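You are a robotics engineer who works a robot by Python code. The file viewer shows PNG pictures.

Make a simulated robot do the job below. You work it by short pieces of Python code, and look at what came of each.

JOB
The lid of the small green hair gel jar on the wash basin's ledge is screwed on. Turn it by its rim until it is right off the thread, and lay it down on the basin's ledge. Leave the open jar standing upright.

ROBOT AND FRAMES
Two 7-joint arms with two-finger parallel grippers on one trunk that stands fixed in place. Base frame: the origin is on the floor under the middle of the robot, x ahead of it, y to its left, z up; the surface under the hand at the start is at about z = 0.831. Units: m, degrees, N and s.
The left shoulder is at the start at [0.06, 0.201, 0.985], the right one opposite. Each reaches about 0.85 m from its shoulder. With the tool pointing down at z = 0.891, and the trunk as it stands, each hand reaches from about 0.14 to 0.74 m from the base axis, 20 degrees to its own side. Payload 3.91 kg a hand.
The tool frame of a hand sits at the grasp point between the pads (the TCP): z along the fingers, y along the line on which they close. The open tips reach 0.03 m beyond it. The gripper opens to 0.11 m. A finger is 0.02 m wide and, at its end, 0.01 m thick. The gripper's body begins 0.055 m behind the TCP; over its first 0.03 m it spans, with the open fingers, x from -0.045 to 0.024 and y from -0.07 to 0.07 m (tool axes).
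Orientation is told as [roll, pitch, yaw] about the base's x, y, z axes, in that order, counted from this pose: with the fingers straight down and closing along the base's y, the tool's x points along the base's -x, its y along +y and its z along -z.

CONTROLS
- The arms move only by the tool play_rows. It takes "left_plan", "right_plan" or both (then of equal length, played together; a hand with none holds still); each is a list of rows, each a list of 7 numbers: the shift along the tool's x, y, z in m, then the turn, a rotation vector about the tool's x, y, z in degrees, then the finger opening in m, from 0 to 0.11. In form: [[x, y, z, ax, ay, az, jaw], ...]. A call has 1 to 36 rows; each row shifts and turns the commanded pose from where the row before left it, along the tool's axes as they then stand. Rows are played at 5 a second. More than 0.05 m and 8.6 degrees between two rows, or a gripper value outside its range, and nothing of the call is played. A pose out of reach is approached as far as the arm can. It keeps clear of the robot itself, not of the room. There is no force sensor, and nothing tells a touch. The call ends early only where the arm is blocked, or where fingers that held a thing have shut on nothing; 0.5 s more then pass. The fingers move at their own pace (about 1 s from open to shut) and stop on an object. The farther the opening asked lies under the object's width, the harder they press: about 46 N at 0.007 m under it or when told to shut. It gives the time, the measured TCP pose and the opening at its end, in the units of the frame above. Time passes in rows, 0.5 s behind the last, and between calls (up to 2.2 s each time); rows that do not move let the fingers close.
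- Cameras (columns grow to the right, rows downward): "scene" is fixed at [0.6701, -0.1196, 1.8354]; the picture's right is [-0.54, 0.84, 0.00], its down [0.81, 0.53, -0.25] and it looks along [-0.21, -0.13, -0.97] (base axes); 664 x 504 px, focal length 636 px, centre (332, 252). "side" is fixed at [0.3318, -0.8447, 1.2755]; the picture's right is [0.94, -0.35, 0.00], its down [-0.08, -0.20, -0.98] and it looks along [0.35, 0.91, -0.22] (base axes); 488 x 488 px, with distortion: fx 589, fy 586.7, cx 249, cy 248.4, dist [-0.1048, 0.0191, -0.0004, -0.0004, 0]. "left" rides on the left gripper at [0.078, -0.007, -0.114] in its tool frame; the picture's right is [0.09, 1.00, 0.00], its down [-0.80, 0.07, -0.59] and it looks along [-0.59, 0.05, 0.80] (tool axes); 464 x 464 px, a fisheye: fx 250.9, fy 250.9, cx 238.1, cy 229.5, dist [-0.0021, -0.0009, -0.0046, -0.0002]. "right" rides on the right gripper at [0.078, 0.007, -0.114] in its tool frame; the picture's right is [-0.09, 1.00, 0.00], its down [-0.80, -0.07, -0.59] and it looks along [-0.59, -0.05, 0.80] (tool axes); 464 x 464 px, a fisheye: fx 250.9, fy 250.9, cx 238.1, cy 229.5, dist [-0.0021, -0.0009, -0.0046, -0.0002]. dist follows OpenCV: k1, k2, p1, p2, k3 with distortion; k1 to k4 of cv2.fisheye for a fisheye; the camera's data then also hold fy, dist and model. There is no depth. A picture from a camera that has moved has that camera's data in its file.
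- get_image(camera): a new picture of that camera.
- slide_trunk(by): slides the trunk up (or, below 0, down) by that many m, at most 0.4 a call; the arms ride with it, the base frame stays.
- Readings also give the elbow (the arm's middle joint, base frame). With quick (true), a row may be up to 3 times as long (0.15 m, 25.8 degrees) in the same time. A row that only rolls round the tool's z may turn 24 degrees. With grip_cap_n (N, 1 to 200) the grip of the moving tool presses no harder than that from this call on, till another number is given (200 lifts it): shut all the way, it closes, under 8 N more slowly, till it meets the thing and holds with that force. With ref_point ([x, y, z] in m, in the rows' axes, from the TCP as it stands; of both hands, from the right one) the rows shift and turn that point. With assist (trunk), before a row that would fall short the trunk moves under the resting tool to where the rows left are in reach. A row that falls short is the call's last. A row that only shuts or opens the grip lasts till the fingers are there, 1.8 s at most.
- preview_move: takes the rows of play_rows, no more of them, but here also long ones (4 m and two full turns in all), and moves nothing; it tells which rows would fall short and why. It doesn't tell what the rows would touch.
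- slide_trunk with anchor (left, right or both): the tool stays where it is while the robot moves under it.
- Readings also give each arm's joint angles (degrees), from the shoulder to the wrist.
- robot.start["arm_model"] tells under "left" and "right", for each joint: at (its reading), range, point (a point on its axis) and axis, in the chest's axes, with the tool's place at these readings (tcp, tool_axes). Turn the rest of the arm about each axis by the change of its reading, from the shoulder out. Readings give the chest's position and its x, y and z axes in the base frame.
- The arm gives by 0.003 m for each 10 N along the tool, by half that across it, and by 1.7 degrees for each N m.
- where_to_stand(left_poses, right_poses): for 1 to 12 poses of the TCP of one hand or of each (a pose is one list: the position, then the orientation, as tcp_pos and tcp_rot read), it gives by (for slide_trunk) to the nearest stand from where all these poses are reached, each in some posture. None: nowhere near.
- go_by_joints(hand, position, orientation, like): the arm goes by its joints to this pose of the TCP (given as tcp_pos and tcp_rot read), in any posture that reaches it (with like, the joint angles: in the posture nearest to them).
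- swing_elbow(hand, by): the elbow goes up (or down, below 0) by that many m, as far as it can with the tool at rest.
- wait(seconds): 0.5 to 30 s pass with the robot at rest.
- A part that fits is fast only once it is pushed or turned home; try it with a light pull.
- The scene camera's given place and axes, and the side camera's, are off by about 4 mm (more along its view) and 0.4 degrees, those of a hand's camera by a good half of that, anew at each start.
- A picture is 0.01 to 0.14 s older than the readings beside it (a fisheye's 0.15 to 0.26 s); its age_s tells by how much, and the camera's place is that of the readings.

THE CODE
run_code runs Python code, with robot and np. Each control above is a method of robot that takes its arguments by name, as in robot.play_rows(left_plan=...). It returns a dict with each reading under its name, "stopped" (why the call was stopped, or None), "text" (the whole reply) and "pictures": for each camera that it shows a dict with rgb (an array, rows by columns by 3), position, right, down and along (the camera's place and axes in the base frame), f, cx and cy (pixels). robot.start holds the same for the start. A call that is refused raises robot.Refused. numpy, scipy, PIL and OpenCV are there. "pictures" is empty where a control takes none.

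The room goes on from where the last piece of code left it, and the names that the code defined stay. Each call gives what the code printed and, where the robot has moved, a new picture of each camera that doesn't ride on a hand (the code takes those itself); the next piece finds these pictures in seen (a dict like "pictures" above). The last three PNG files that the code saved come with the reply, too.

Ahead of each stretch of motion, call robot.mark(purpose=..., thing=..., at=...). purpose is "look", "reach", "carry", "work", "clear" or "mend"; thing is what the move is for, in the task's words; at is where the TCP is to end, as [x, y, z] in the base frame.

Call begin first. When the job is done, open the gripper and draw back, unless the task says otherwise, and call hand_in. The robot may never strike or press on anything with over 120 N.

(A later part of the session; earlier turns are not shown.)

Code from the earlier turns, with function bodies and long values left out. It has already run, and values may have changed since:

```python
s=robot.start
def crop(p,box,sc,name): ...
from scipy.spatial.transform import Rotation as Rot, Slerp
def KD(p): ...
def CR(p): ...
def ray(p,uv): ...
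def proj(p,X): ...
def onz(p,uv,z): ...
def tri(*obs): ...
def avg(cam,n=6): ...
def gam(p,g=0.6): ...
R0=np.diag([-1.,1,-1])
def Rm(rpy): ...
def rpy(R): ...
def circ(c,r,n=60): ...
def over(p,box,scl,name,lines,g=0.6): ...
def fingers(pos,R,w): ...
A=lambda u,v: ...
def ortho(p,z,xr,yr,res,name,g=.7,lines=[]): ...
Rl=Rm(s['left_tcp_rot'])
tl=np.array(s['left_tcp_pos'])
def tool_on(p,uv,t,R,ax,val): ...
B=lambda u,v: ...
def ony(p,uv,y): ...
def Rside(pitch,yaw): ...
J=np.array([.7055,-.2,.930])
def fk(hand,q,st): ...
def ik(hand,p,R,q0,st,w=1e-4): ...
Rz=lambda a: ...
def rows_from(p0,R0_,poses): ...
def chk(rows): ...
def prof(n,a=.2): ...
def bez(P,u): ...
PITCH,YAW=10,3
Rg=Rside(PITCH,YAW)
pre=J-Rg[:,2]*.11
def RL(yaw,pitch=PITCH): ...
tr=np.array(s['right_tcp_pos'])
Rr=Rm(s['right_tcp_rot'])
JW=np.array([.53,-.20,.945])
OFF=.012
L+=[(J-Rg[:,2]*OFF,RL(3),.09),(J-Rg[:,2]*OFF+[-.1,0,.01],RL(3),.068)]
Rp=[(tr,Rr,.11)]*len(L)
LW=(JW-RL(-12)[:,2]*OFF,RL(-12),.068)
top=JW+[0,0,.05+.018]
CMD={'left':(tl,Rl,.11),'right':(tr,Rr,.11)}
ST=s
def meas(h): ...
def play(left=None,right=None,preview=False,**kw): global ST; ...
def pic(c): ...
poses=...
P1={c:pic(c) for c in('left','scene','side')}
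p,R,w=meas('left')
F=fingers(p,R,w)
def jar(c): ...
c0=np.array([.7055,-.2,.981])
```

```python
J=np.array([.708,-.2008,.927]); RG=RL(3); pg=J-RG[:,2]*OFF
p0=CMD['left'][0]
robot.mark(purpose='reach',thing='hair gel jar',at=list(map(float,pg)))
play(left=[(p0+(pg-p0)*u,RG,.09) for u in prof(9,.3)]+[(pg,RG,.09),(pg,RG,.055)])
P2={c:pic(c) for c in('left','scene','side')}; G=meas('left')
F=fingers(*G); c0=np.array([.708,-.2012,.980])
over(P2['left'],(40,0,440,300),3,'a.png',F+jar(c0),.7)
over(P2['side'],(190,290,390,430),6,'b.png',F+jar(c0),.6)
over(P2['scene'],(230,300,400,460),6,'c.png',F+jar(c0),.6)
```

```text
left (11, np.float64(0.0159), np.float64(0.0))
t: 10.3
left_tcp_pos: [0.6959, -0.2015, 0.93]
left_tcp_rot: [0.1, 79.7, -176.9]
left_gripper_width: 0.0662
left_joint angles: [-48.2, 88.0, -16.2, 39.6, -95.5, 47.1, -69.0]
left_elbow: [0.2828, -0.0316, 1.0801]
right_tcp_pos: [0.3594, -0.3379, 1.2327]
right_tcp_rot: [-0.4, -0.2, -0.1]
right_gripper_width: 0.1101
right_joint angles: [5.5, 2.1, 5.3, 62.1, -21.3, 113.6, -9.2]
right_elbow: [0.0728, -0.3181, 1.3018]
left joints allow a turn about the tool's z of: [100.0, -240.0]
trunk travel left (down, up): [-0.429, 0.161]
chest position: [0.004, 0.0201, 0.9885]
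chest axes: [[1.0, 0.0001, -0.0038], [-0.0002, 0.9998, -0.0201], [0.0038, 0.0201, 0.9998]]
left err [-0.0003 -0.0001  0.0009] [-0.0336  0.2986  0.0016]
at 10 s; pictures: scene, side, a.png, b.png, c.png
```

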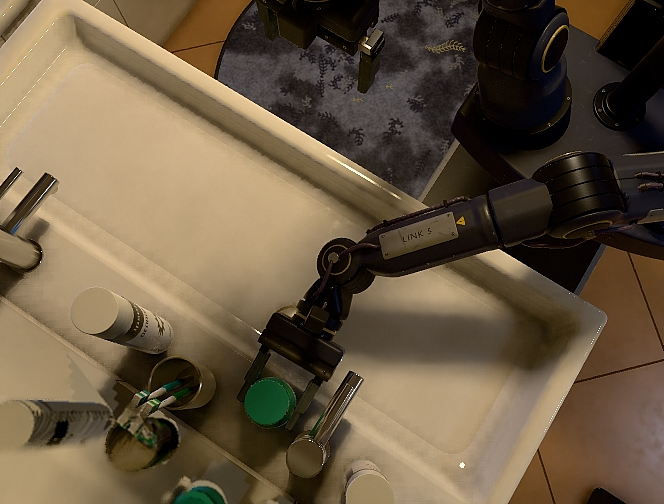

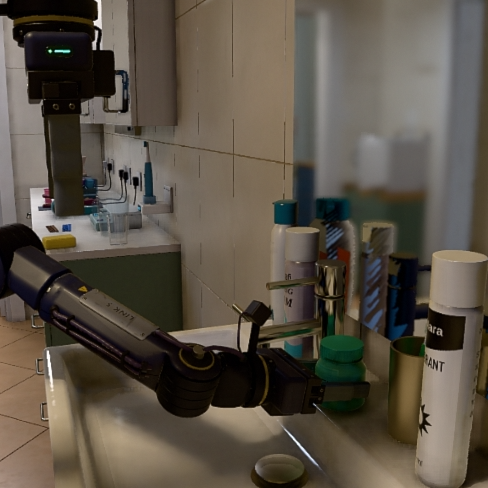

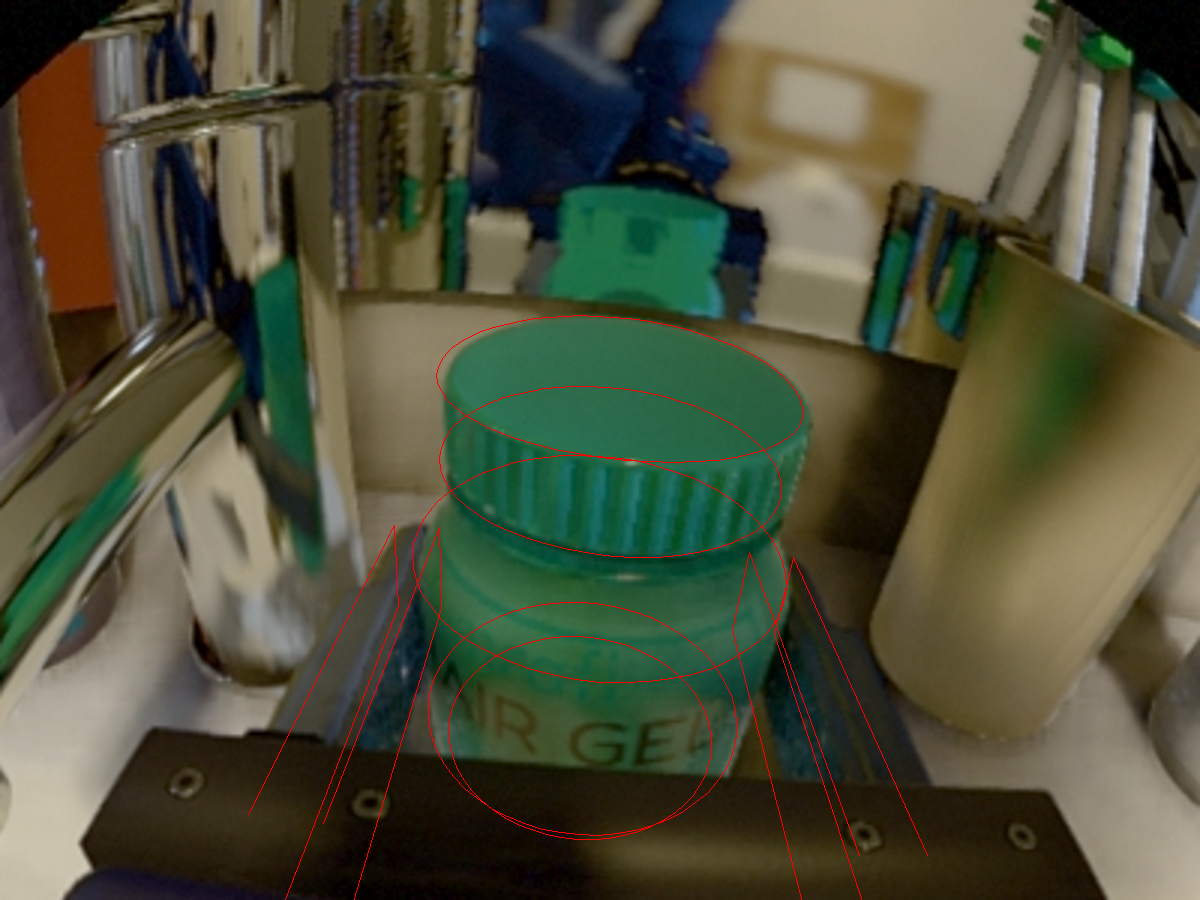

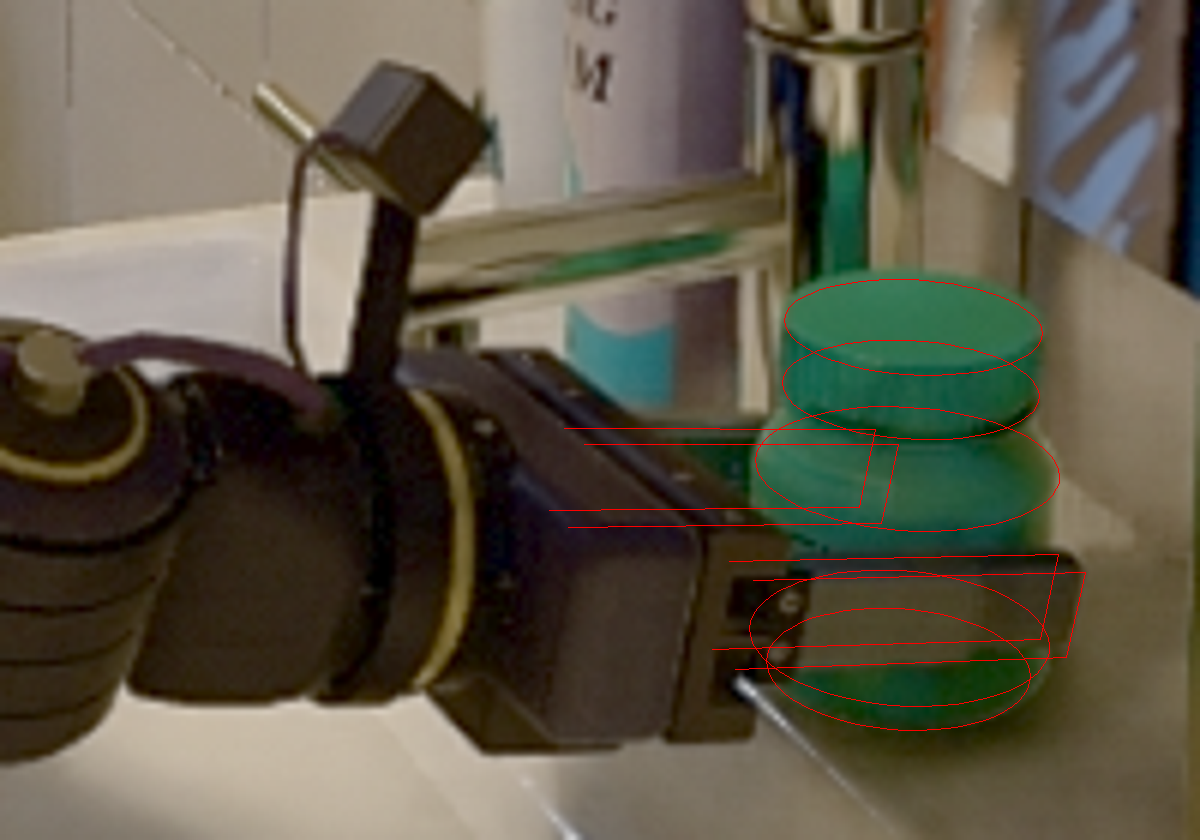

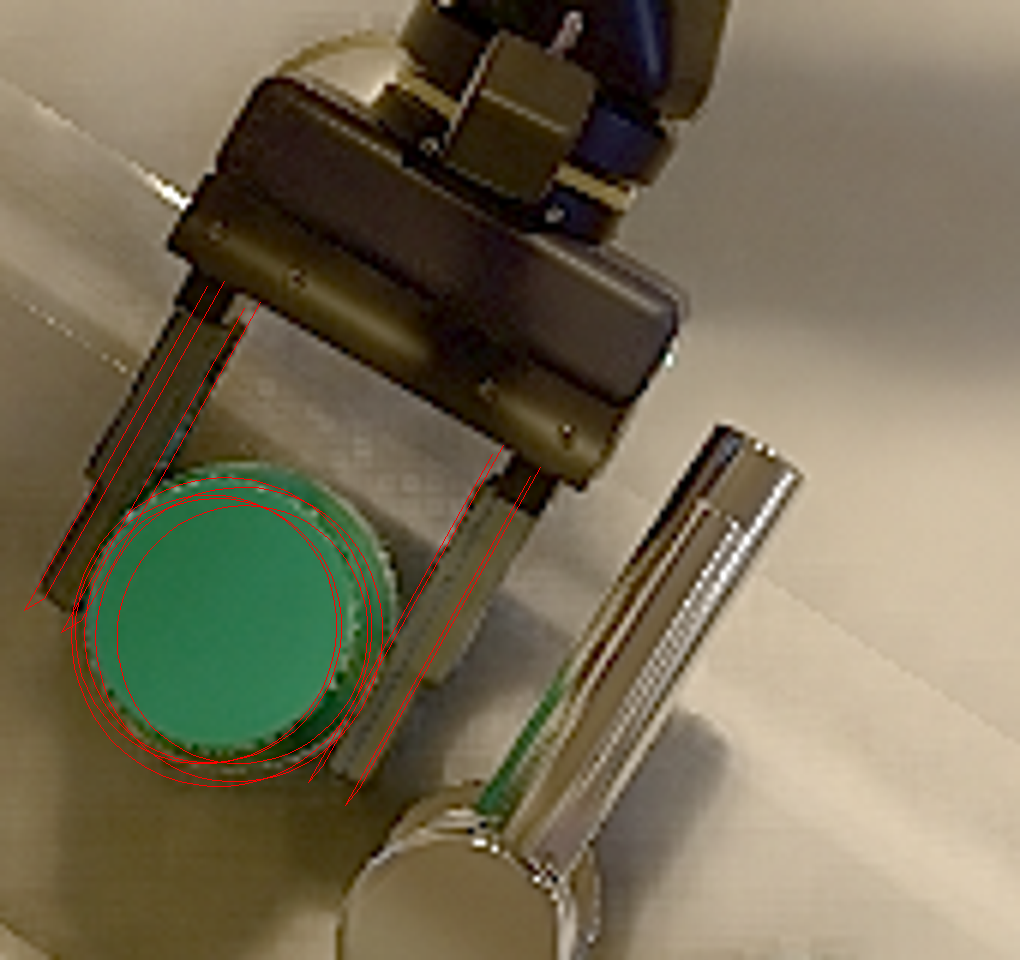

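```python
GC=CMD['left']
lidT=G[1].T@(c0-G[0]); lidT[1]=0; upT=G[1].T@np.array([0,0,1.]); print(lidT,upT)
RW=Rz(-8)@G[1]; TOP=np.array([.54,-.21,.995]); pW=TOP-RW@lidT
def sm(x): x=np.clip(x,0,1); return x*x*(3-2*x)
def slerp(A,B,u): return A@Rot.from_rotvec(u*Rot.from_matrix(A.T@B).as_rotvec()).as_matrix()
def plan1(Y0,n=27):
    ul=list(prof(18,.35))+[1]*(n-18)
    L=[(bez([GC[0],GC[0]+[0,0,.012],GC[0]+[-.04,-.006,.012],pW+[.05,-.002,0],pW],u),slerp(GC[1],RW,sm((u-.55)/.45)),.055) for u in ul]
    pr=TOP+[0,0,.03+.025]
    Rp=[(bez([tr,(tr+pr)/2+[0,0,.03],pr+[0,0,.07],pr],u),slerp(Rr,R0,u) if 0 else Rz(Y0*u)@slerp(Rr,R0,u),.11-.035*u) for u in prof(n)]
    return L,Rp
for Y0 in(-160,-165,-170,-175,-180):
    print(Y0); play(*plan1(Y0),preview=True)
```

```text
[0.0514 0.     0.003 ] [ 0.9839  0.0003 -0.1788]
-160
left (27, np.float64(0.0203), np.float64(2.08))
right (27, np.float64(0.0171), np.float64(7.39))
PREVIEW every row is in reach
-165
left (27, np.float64(0.0203), np.float64(2.08))
right (27, np.float64(0.0171), np.float64(7.62))
PREVIEW every row is in reach
-170
left (27, np.float64(0.0203), np.float64(2.08))
right (27, np.float64(0.0171), np.float64(7.85))
PREVIEW every row is in reach
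-175
left (27, np.float64(0.0203), np.float64(2.08))
right (27, np.float64(0.0171), np.float64(8.09))
PREVIEW every row is in reach
-180
left (27, np.float64(0.0203), np.float64(2.08))
right (27, np.float64(0.0171), np.float64(8.32))
PREVIEW every row is in reach
at 10 s; pictures: scene, side
```

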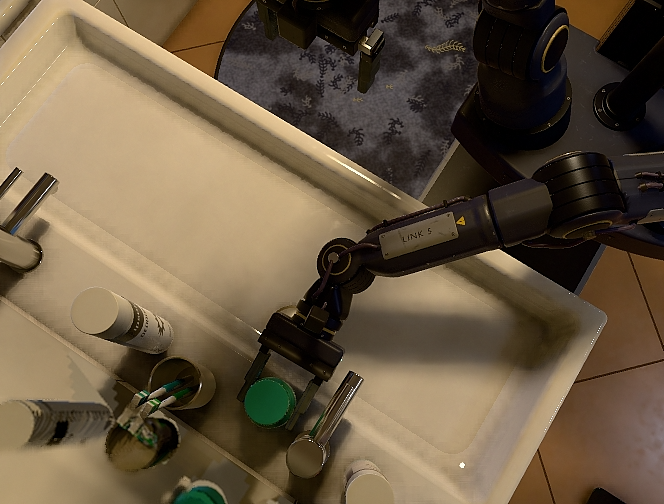

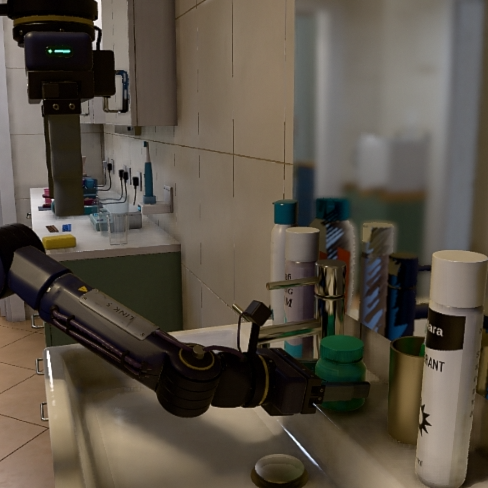

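```python
Y0=-152
robot.mark(purpose='carry',thing='hair gel jar',at=list(map(float,pW)))
play(*plan1(Y0,24))
def state(boxs=None):
    P={c:pic(c) for c in('left','right','scene','side')}
    l=meas('left'); r=meas('right'); c=l[0]+l[1]@lidT; print('lid top',c,'up',l[1]@upT,'right tip',r[0]+r[1][:,2]*.03)
    return P,l,r,c
P3,l,r,c=state(); F=fingers(*l)+fingers(*r)
over(P3['left'],(40,0,440,300),3,'a.png',F+jar(c)[:2],.7)
over(P3['side'],(110,220,310,430),5,'b.png',F+jar(c)[:2],.6)
over(P3['right'],(90,80,390,330),4,'c.png',F+jar(c)[:2],.6)
```

```text
left (24, np.float64(0.0203), np.float64(2.08))
right (24, np.float64(0.0191), np.float64(7.91))
t: 12.9
left_tcp_pos: [0.6013, -0.2082, 0.9439]
left_tcp_rot: [0.8, 79.8, -178.0]
left_gripper_width: 0.055
left_joint angles: [-59.2, 77.1, -16.6, 64.9, -100.4, 52.6, -54.4]
left_elbow: [0.23, -0.0379, 1.1544]
right_tcp_pos: [0.473, -0.2559, 1.1518]
right_tcp_rot: [0.0, -0.4, -69.1]
right_gripper_width: 0.094
right_joint angles: [-4.7, 17.7, 3.4, 63.3, -20.6, 100.7, 73.5]
right_elbow: [0.1606, -0.3033, 1.2911]
left joints allow a turn about the tool's z of: [120.0, -230.0]
right joints allow a turn about the tool's z of: [100.0, -260.0]
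trunk travel left (down, up): [-0.429, 0.161]
chest position: [0.0041, 0.0204, 0.9886]
chest axes: [[1.0, 0.0001, -0.0039], [-0.0001, 0.9998, -0.0204], [0.0039, 0.0204, 0.9998]]
stopped in row 12 (left hand): the held thing left the tool; the commanded pose is now the measured one
left err [ 0.0734  0.0008 -0.0011] [-0.1271 -0.0969  6.2112]
right err [-0.067  -0.0459  0.1018] [-0.4093  0.1534 82.8996]
lid top [ 0.6133 -0.2078  0.9939] up [-0.0018  0.0021  1.    ] right tip [ 0.4731 -0.2561  1.1218]
at 13 s; pictures: scene, side, a.png, b.png, c.png
```

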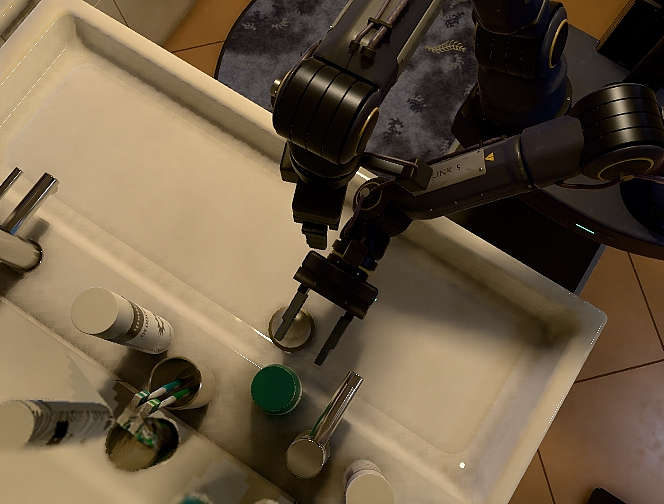

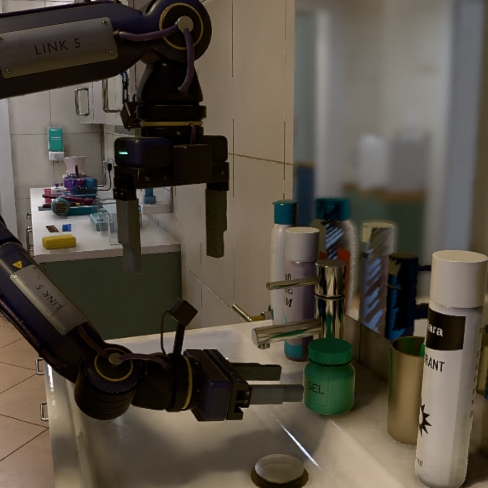

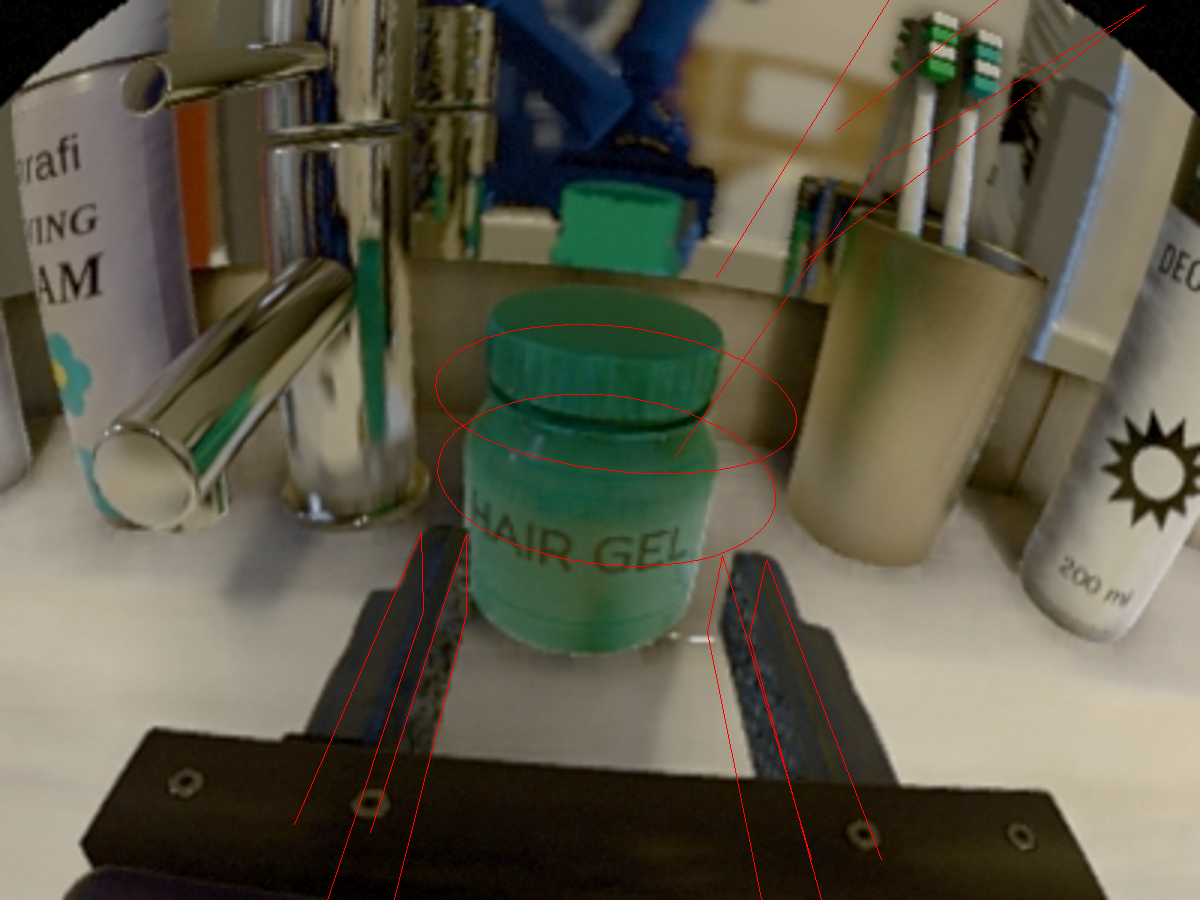

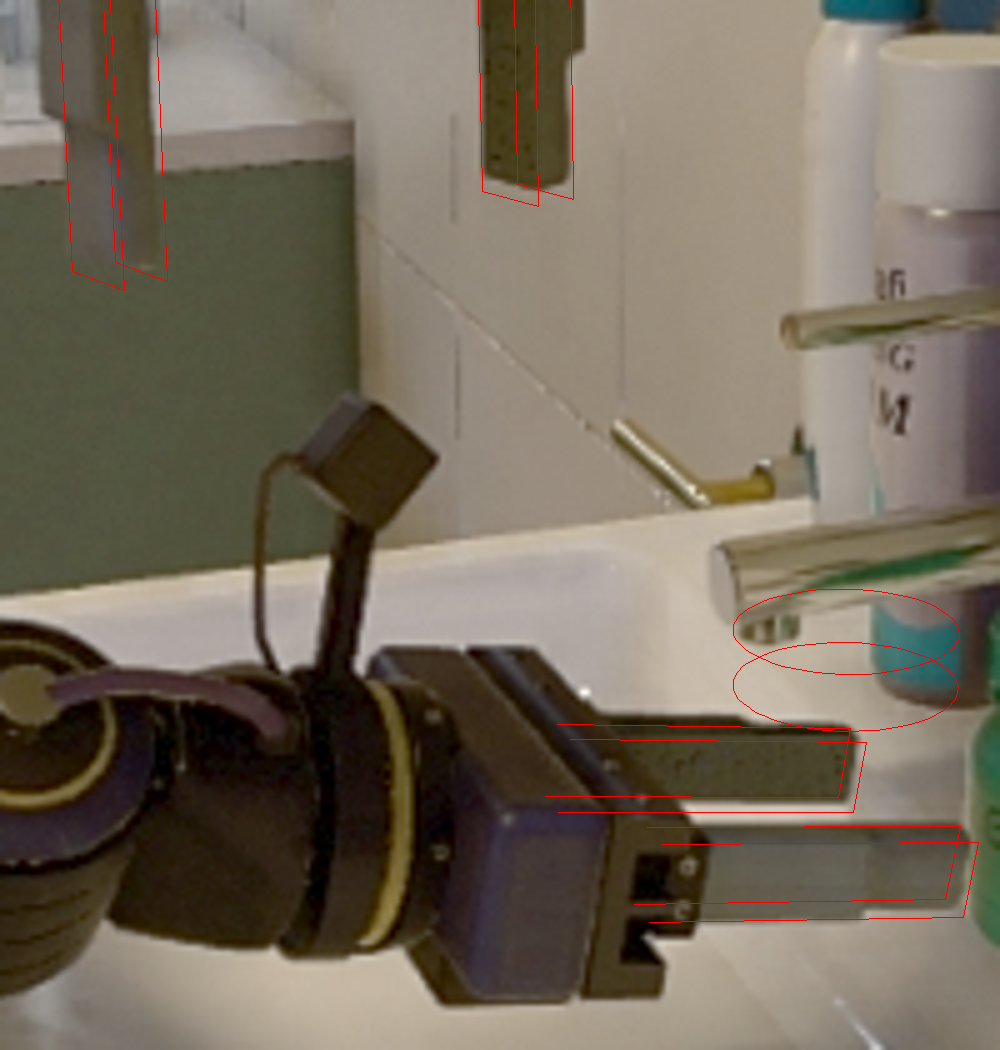

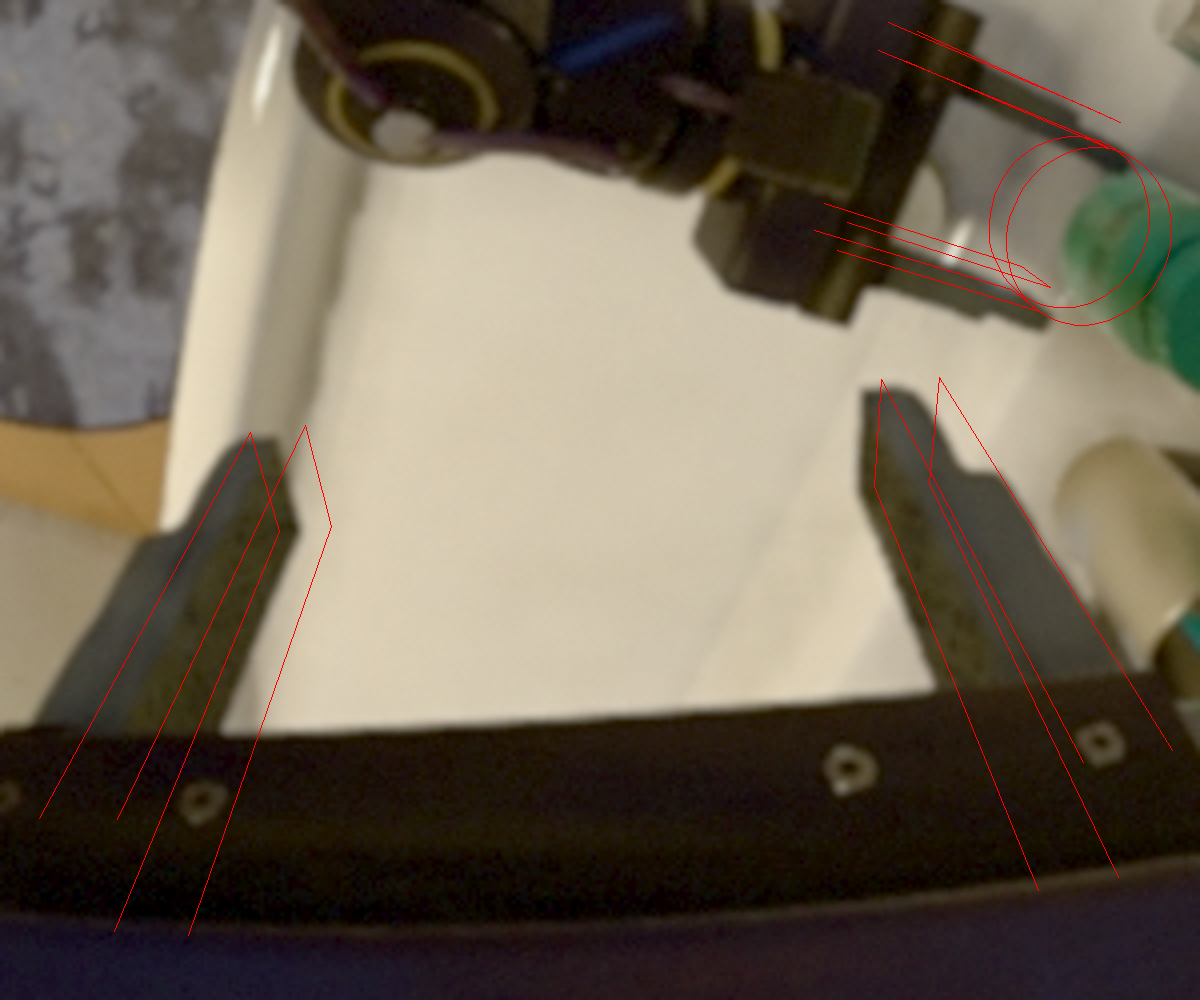

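```python
CMD['left']=(*meas('left')[:2],.055); CMD['right']=meas('right')
def lidc(p,box):
    a=p['rgb'].astype(int); m=((a[...,1]-a[...,0])>45).astype(np.uint8)
    mm=np.zeros_like(m); mm[box[1]:box[3],box[0]:box[2]]=m[box[1]:box[3],box[0]:box[2]]
    v,u=np.nonzero(mm); return np.array([u.mean(),v.mean()]),len(u)
for P in(P1,P2,P3):
    uv,n=lidc(P['scene'],(235,350,305,435)); print(uv,n,onz(P['scene'],uv,.98))
c1=np.array([.6895,-.2045,.980])
over(P3['left'],(140,70,340,260),6,'a.png',fingers(*l)+jar(c1),.7)
over(P3['side'],(230,310,390,430),7,'b.png',jar(c1),.6)
over(P3['scene'],(230,300,400,460),6,'c.png',fingers(*l)+jar(c1),.6)
```

```text
[267.1945 402.1524] 1424 [ 0.7034 -0.1991  0.98  ]
[266.8364 401.6234] 1455 [ 0.7031 -0.1998  0.98  ]
code16:6: RuntimeWarning: Mean of empty slice.
  v,u=np.nonzero(mm); return np.array([u.mean(),v.mean()]),len(u)
numpy/_core/_methods.py:144: RuntimeWarning: invalid value encountered in scalar divide
  ret = ret.dtype.type(ret / rcount)
[nan nan] 0 [nan nan nan]
at 13 s; pictures: a.png, b.png, c.png
```

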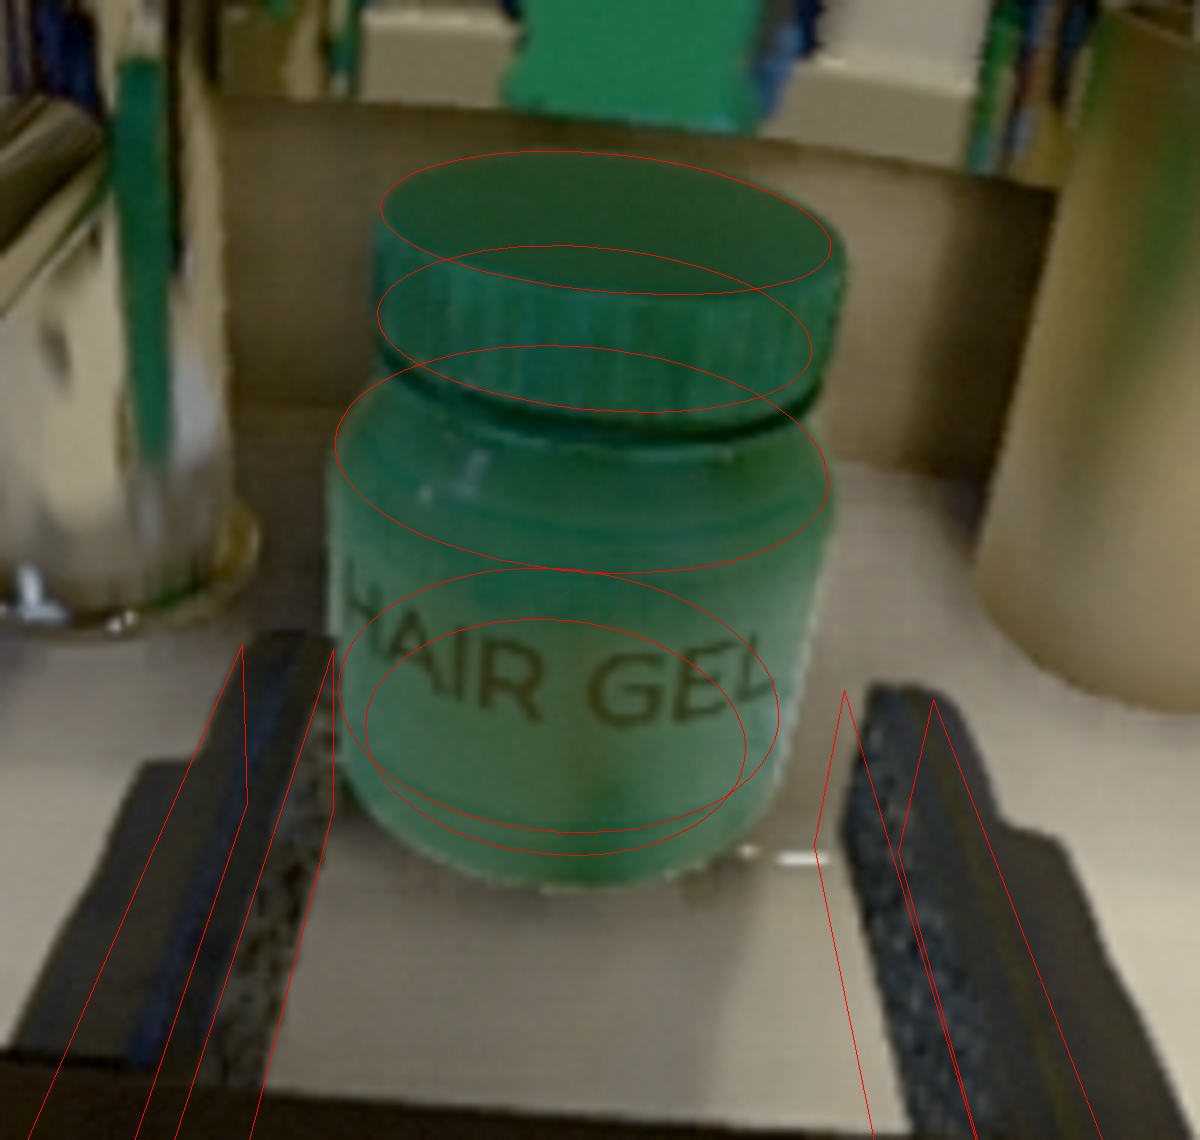

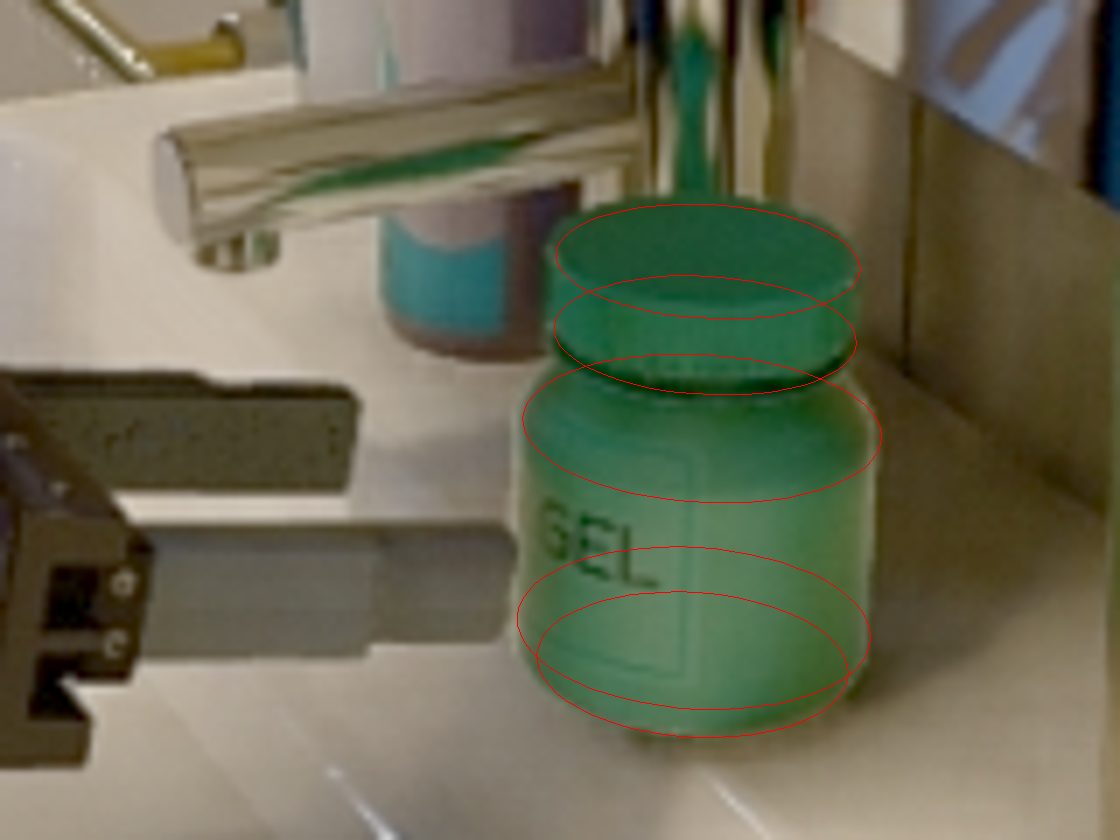

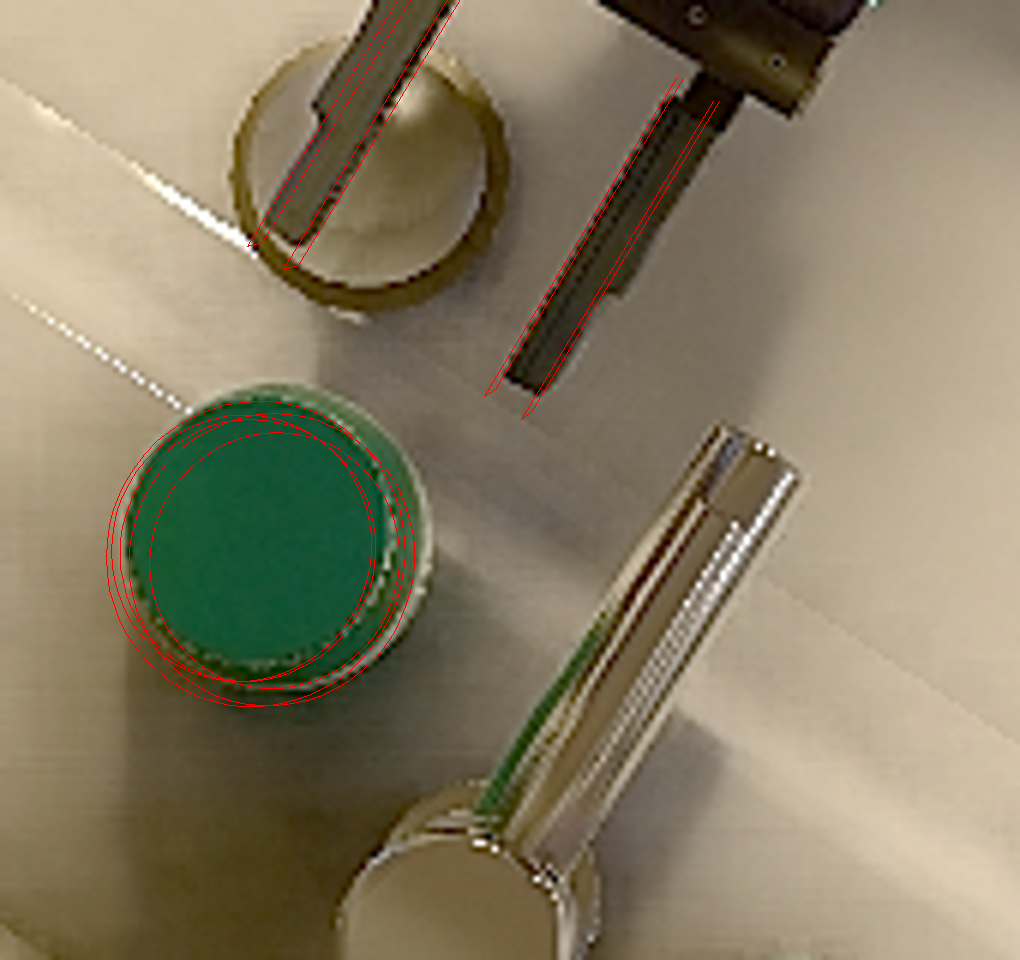

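```python
J1=np.array([.689,-.2045,.927]); OFF=.001; pg=J1-RG[:,2]*OFF
p0,Rq,_=CMD['left']
robot.mark(purpose='mend',thing='hair gel jar',at=list(map(float,pg)))
us=[0.0,.02,.06,.14,.27,.43,.6,.75,.87,.96,1]
play(left=[(p0+(pg-p0)*u,slerp(Rq,RG,u),.086) for u in us]+[(pg,RG,.086),(pg,RG,0.0),(pg,RG,0.0)])
G=meas('left'); GC=CMD['left']
P4={c:pic(c) for c in('left','scene','side')}
if not ST['stopped'] and .062<G[2]<.07:
    play(left=[(pg+np.array([0,0,.006])*u,RG,0.) for u in(.2,.6,1,1)])
```

```text
left (14, np.float64(0.015), np.float64(0.31))
t: 17.1
left_tcp_pos: [0.6869, -0.2065, 0.9269]
left_tcp_rot: [0.2, 79.8, -176.7]
left_gripper_width: 0.0649
left_joint angles: [-49.3, 87.7, -16.0, 41.5, -95.9, 48.3, -67.5]
left_elbow: [0.2799, -0.0333, 1.0858]
right_tcp_pos: [0.4729, -0.2545, 1.153]
right_tcp_rot: [0.0, -0.5, -69.1]
right_gripper_width: 0.094
right_joint angles: [-4.8, 17.5, 3.4, 63.5, -20.7, 100.7, 73.6]
right_elbow: [0.1607, -0.3011, 1.293]
left joints allow a turn about the tool's z of: [110.0, -240.0]
trunk travel left (down, up): [-0.429, 0.161]
chest position: [0.0041, 0.0192, 0.9881]
chest axes: [[1.0, 0.0001, -0.0042], [-0.0002, 0.9998, -0.0202], [0.0042, 0.0202, 0.9998]]
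left err [-0.0011 -0.0019 -0.0003] [-0.046   0.1978  0.1031]
left (4, np.float64(0.0024), np.float64(0.0))
t: 18.1
left_tcp_pos: [0.6859, -0.2052, 0.9336]
left_tcp_rot: [0.2, 79.8, -176.7]
left_gripper_width: 0.0649
left_joint angles: [-49.4, 87.0, -16.0, 41.8, -95.7, 48.3, -67.9]
left_elbow: [0.2791, -0.0321, 1.0908]
right_tcp_pos: [0.4729, -0.2545, 1.1531]
right_tcp_rot: [0.0, -0.5, -69.1]
right_gripper_width: 0.094
right_joint angles: [-4.8, 17.5, 3.4, 63.5, -20.7, 100.7, 73.6]
right_elbow: [0.1607, -0.3011, 1.293]
left joints allow a turn about the tool's z of: [100.0, -240.0]
trunk travel left (down, up): [-0.429, 0.161]
chest position: [0.0041, 0.0192, 0.9881]
chest axes: [[1.0, 0.0001, -0.0042], [-0.0002, 0.9998, -0.0202], [0.0042, 0.0202, 0.9998]]
left err [-0.0021 -0.0006  0.0004] [-0.046   0.1978  0.1031]
at 18 s; pictures: scene, side
```

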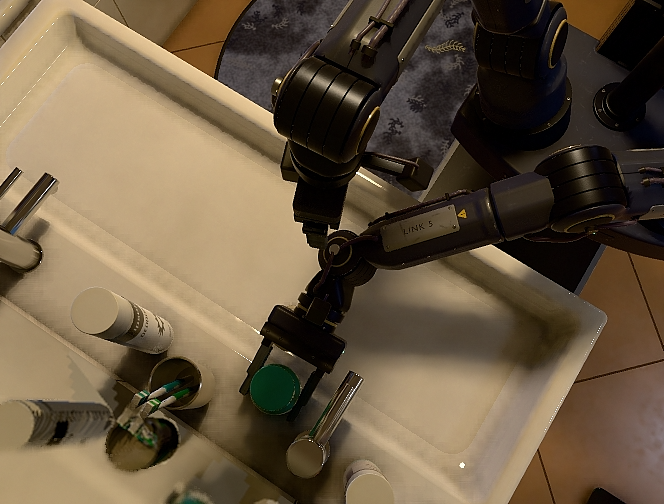

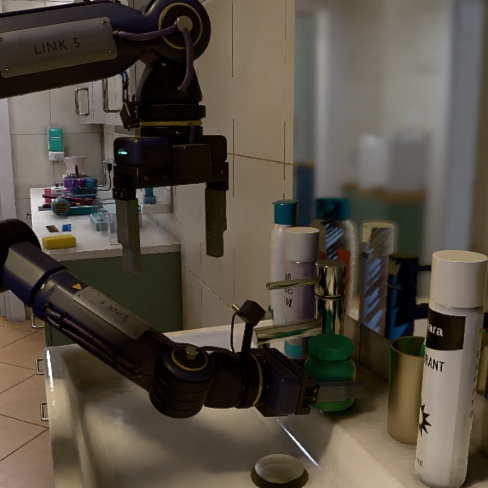

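```python
lidT=G[1].T@(c1-G[0]); lidT[1]=0; upT=G[1].T@np.array([0,0,1.]); print(lidT,upT)
P5,l,r,c=state(); F=fingers(*l)
over(P4['left'],(40,0,440,300),3,'a.png',fingers(*G)+jar(c1)[:2],.7)
over(P5['left'],(40,0,440,300),3,'b.png',F+jar(c)[:2],.7)
over(P5['side'],(190,290,390,430),6,'c.png',F+jar(c),.6)
```

```text
[ 0.0527  0.     -0.0067] [ 0.9842  0.0006 -0.1771]
lid top [ 0.6886 -0.205   0.9867] up [-0.  0.  1.] right tip [ 0.473  -0.2547  1.1231]
at 18 s; pictures: a.png, b.png, c.png
```

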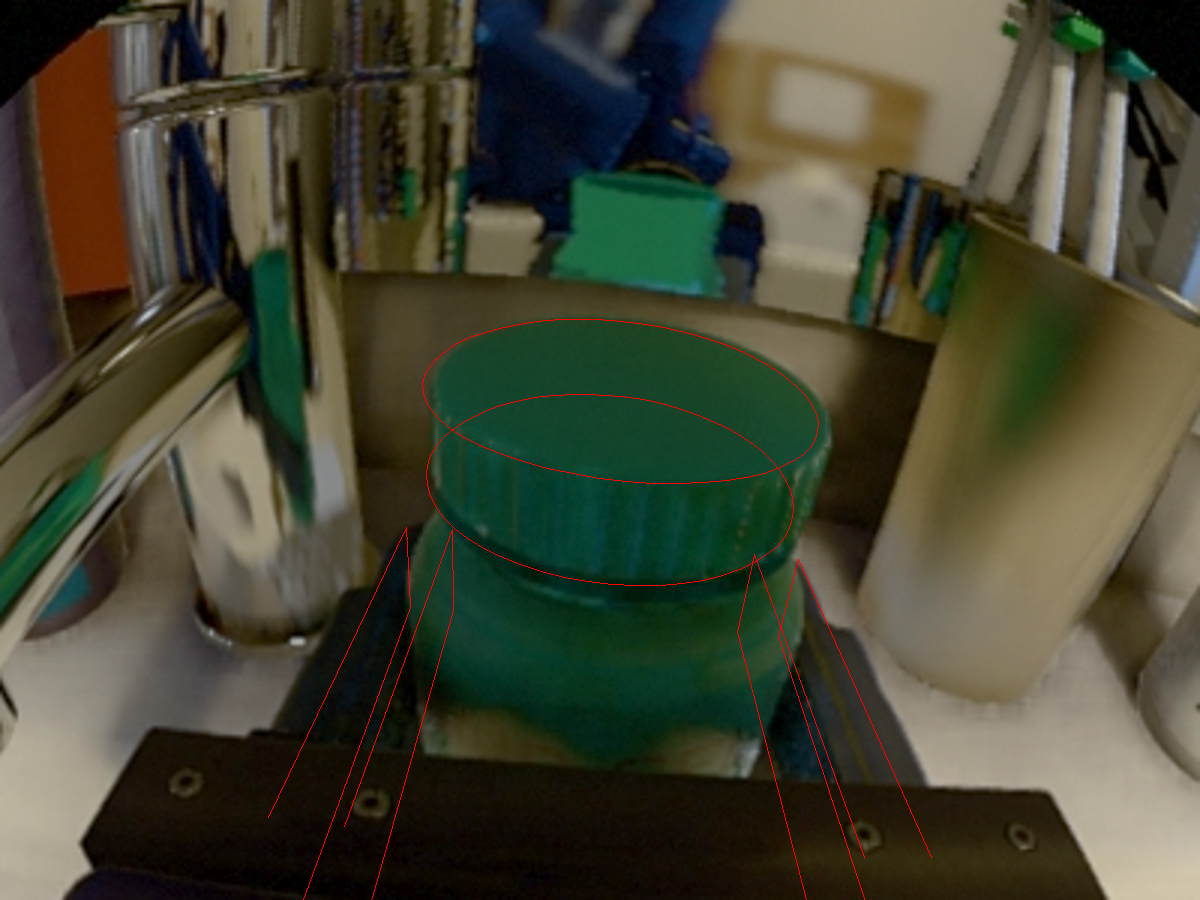

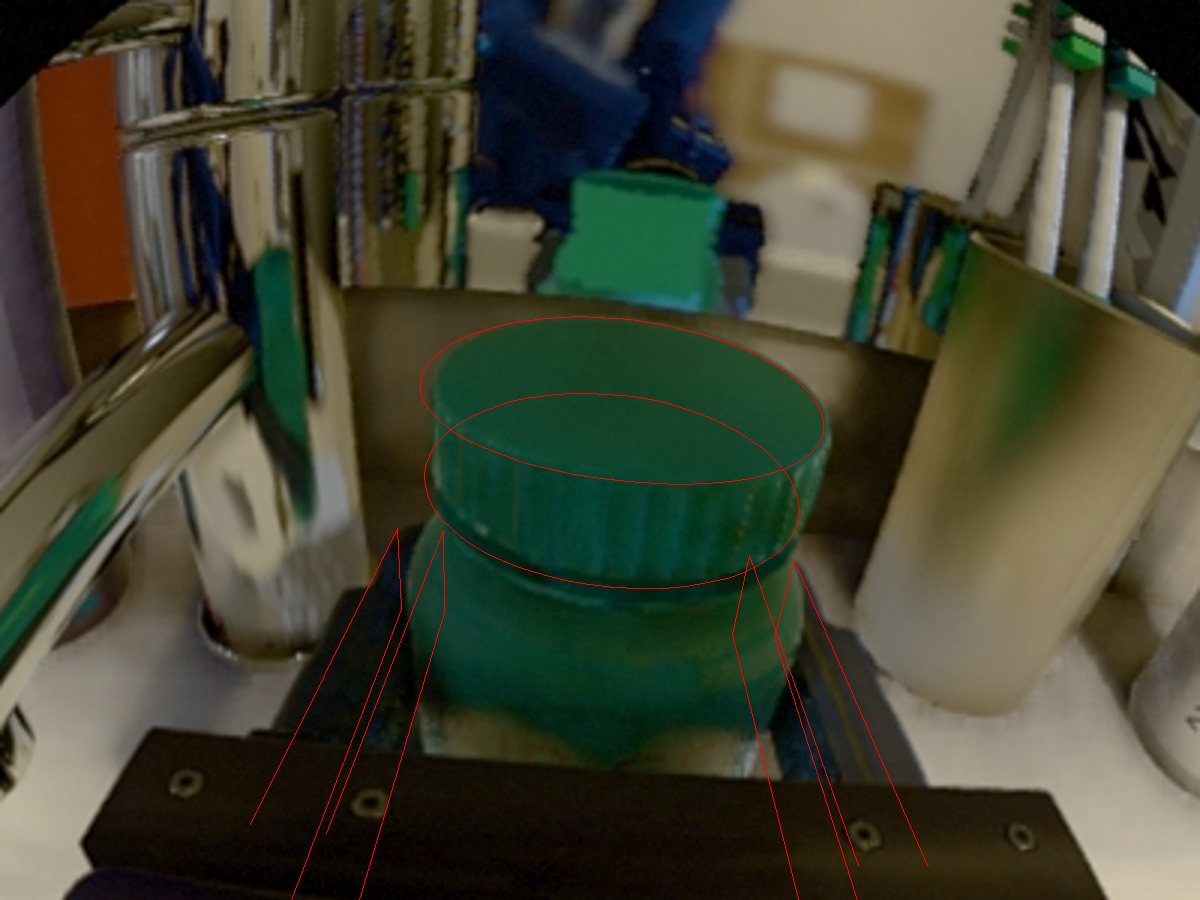

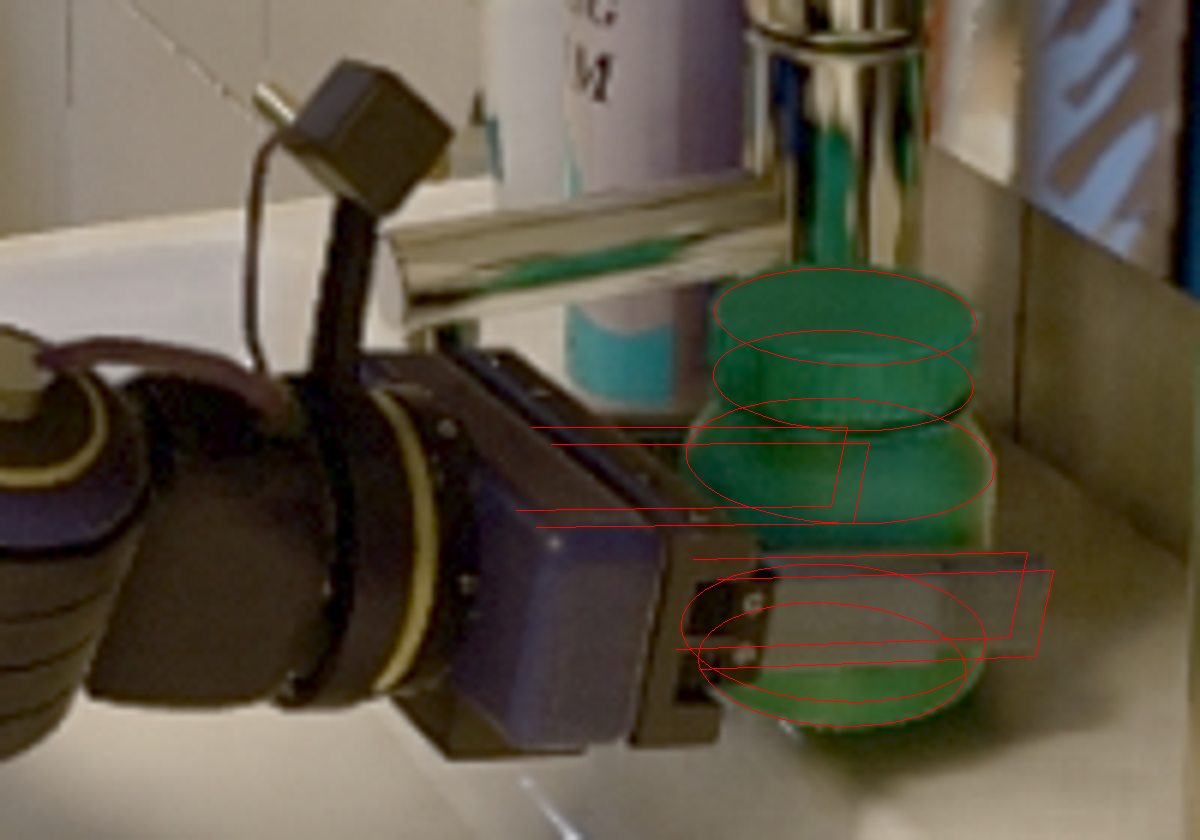

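```python
RW=Rz(-8)@RG; TOP=np.array([.54,-.21,.992]); pW=TOP-RW@lidT
p0=CMD['left'][0]; n=20
ul=list(prof(15,.35))+[1]*(n-15)
L=[(bez([p0,p0+[-.02,-.003,.005],pW+[.05,-.002,0],pW],u),slerp(RG,RW,sm((u-.55)/.45)),0.) for u in ul]
pr=TOP+[0,0,.03+.02]; q0,Q0,w0=CMD['right']
Rp=[(bez([q0,q0+[.03,.02,0],pr+[0,0,.06],pr],u),slerp(Q0,Rm([0,0,Y0]),u),w0+(.072-w0)*u) for u in prof(n,.35)]
robot.mark(purpose='carry',thing='hair gel jar',at=list(map(float,pW)))
play(L,Rp)
```

```text
left (20, np.float64(0.0184), np.float64(2.42))
right (20, np.float64(0.0127), np.float64(6.38))
t: 23.2
left_tcp_pos: [0.5361, -0.2109, 0.9386]
left_tcp_rot: [1.0, 79.9, 176.2]
left_gripper_width: 0.0649
left_joint angles: [-65.9, 71.6, -17.0, 80.7, -107.5, 52.9, -42.5]
left_elbow: [0.1905, -0.0358, 1.1817]
right_tcp_pos: [0.5392, -0.2125, 1.0423]
right_tcp_rot: [0.4, 0.1, -152.3]
right_gripper_width: 0.072
right_joint angles: [-13.1, 29.9, -10.7, 67.9, -13.9, 83.6, 157.6]
right_elbow: [0.2235, -0.2694, 1.2732]
left joints allow a turn about the tool's z of: [140.0, -250.0]
right joints allow a turn about the tool's z of: [20.0, -350.0]
trunk travel left (down, up): [-0.429, 0.161]
chest position: [0.0039, 0.0193, 0.9879]
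chest axes: [[1.0, 0.0001, -0.004], [-0.0002, 0.9998, -0.0203], [0.004, 0.0203, 0.9998]]
left err [-0.0014 -0.0011 -0.0003] [-0.1663  0.1131  0.2153]
right err [-0.0008 -0.0025  0.0003] [-0.307  -0.2753 -0.3003]
at 23 s; pictures: scene, side
```

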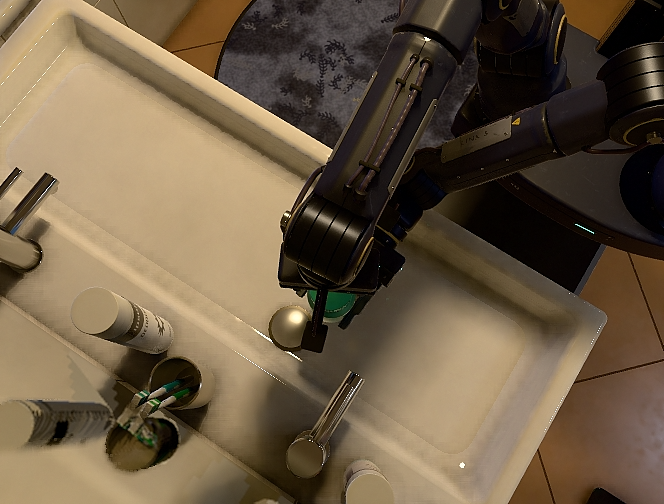

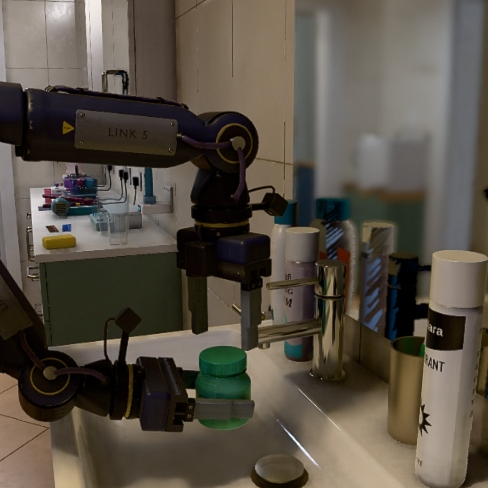

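```python
P6,l,r,c=state(); F=fingers(*l)+fingers(*r)
over(P6['left'],(40,0,440,300),3,'a.png',F+jar(c)[:2],.7)
over(P6['side'],(110,240,310,450),5,'b.png',F+jar(c),.6)
over(P6['right'],(90,80,390,330),4,'c.png',F+jar(c)[:2],.6)
```

```text
lid top [ 0.5387 -0.211   0.9917] up [-0.0016  0.0026  1.    ] right tip [ 0.5393 -0.2127  1.0123]
at 23 s; pictures: a.png, b.png, c.png
```

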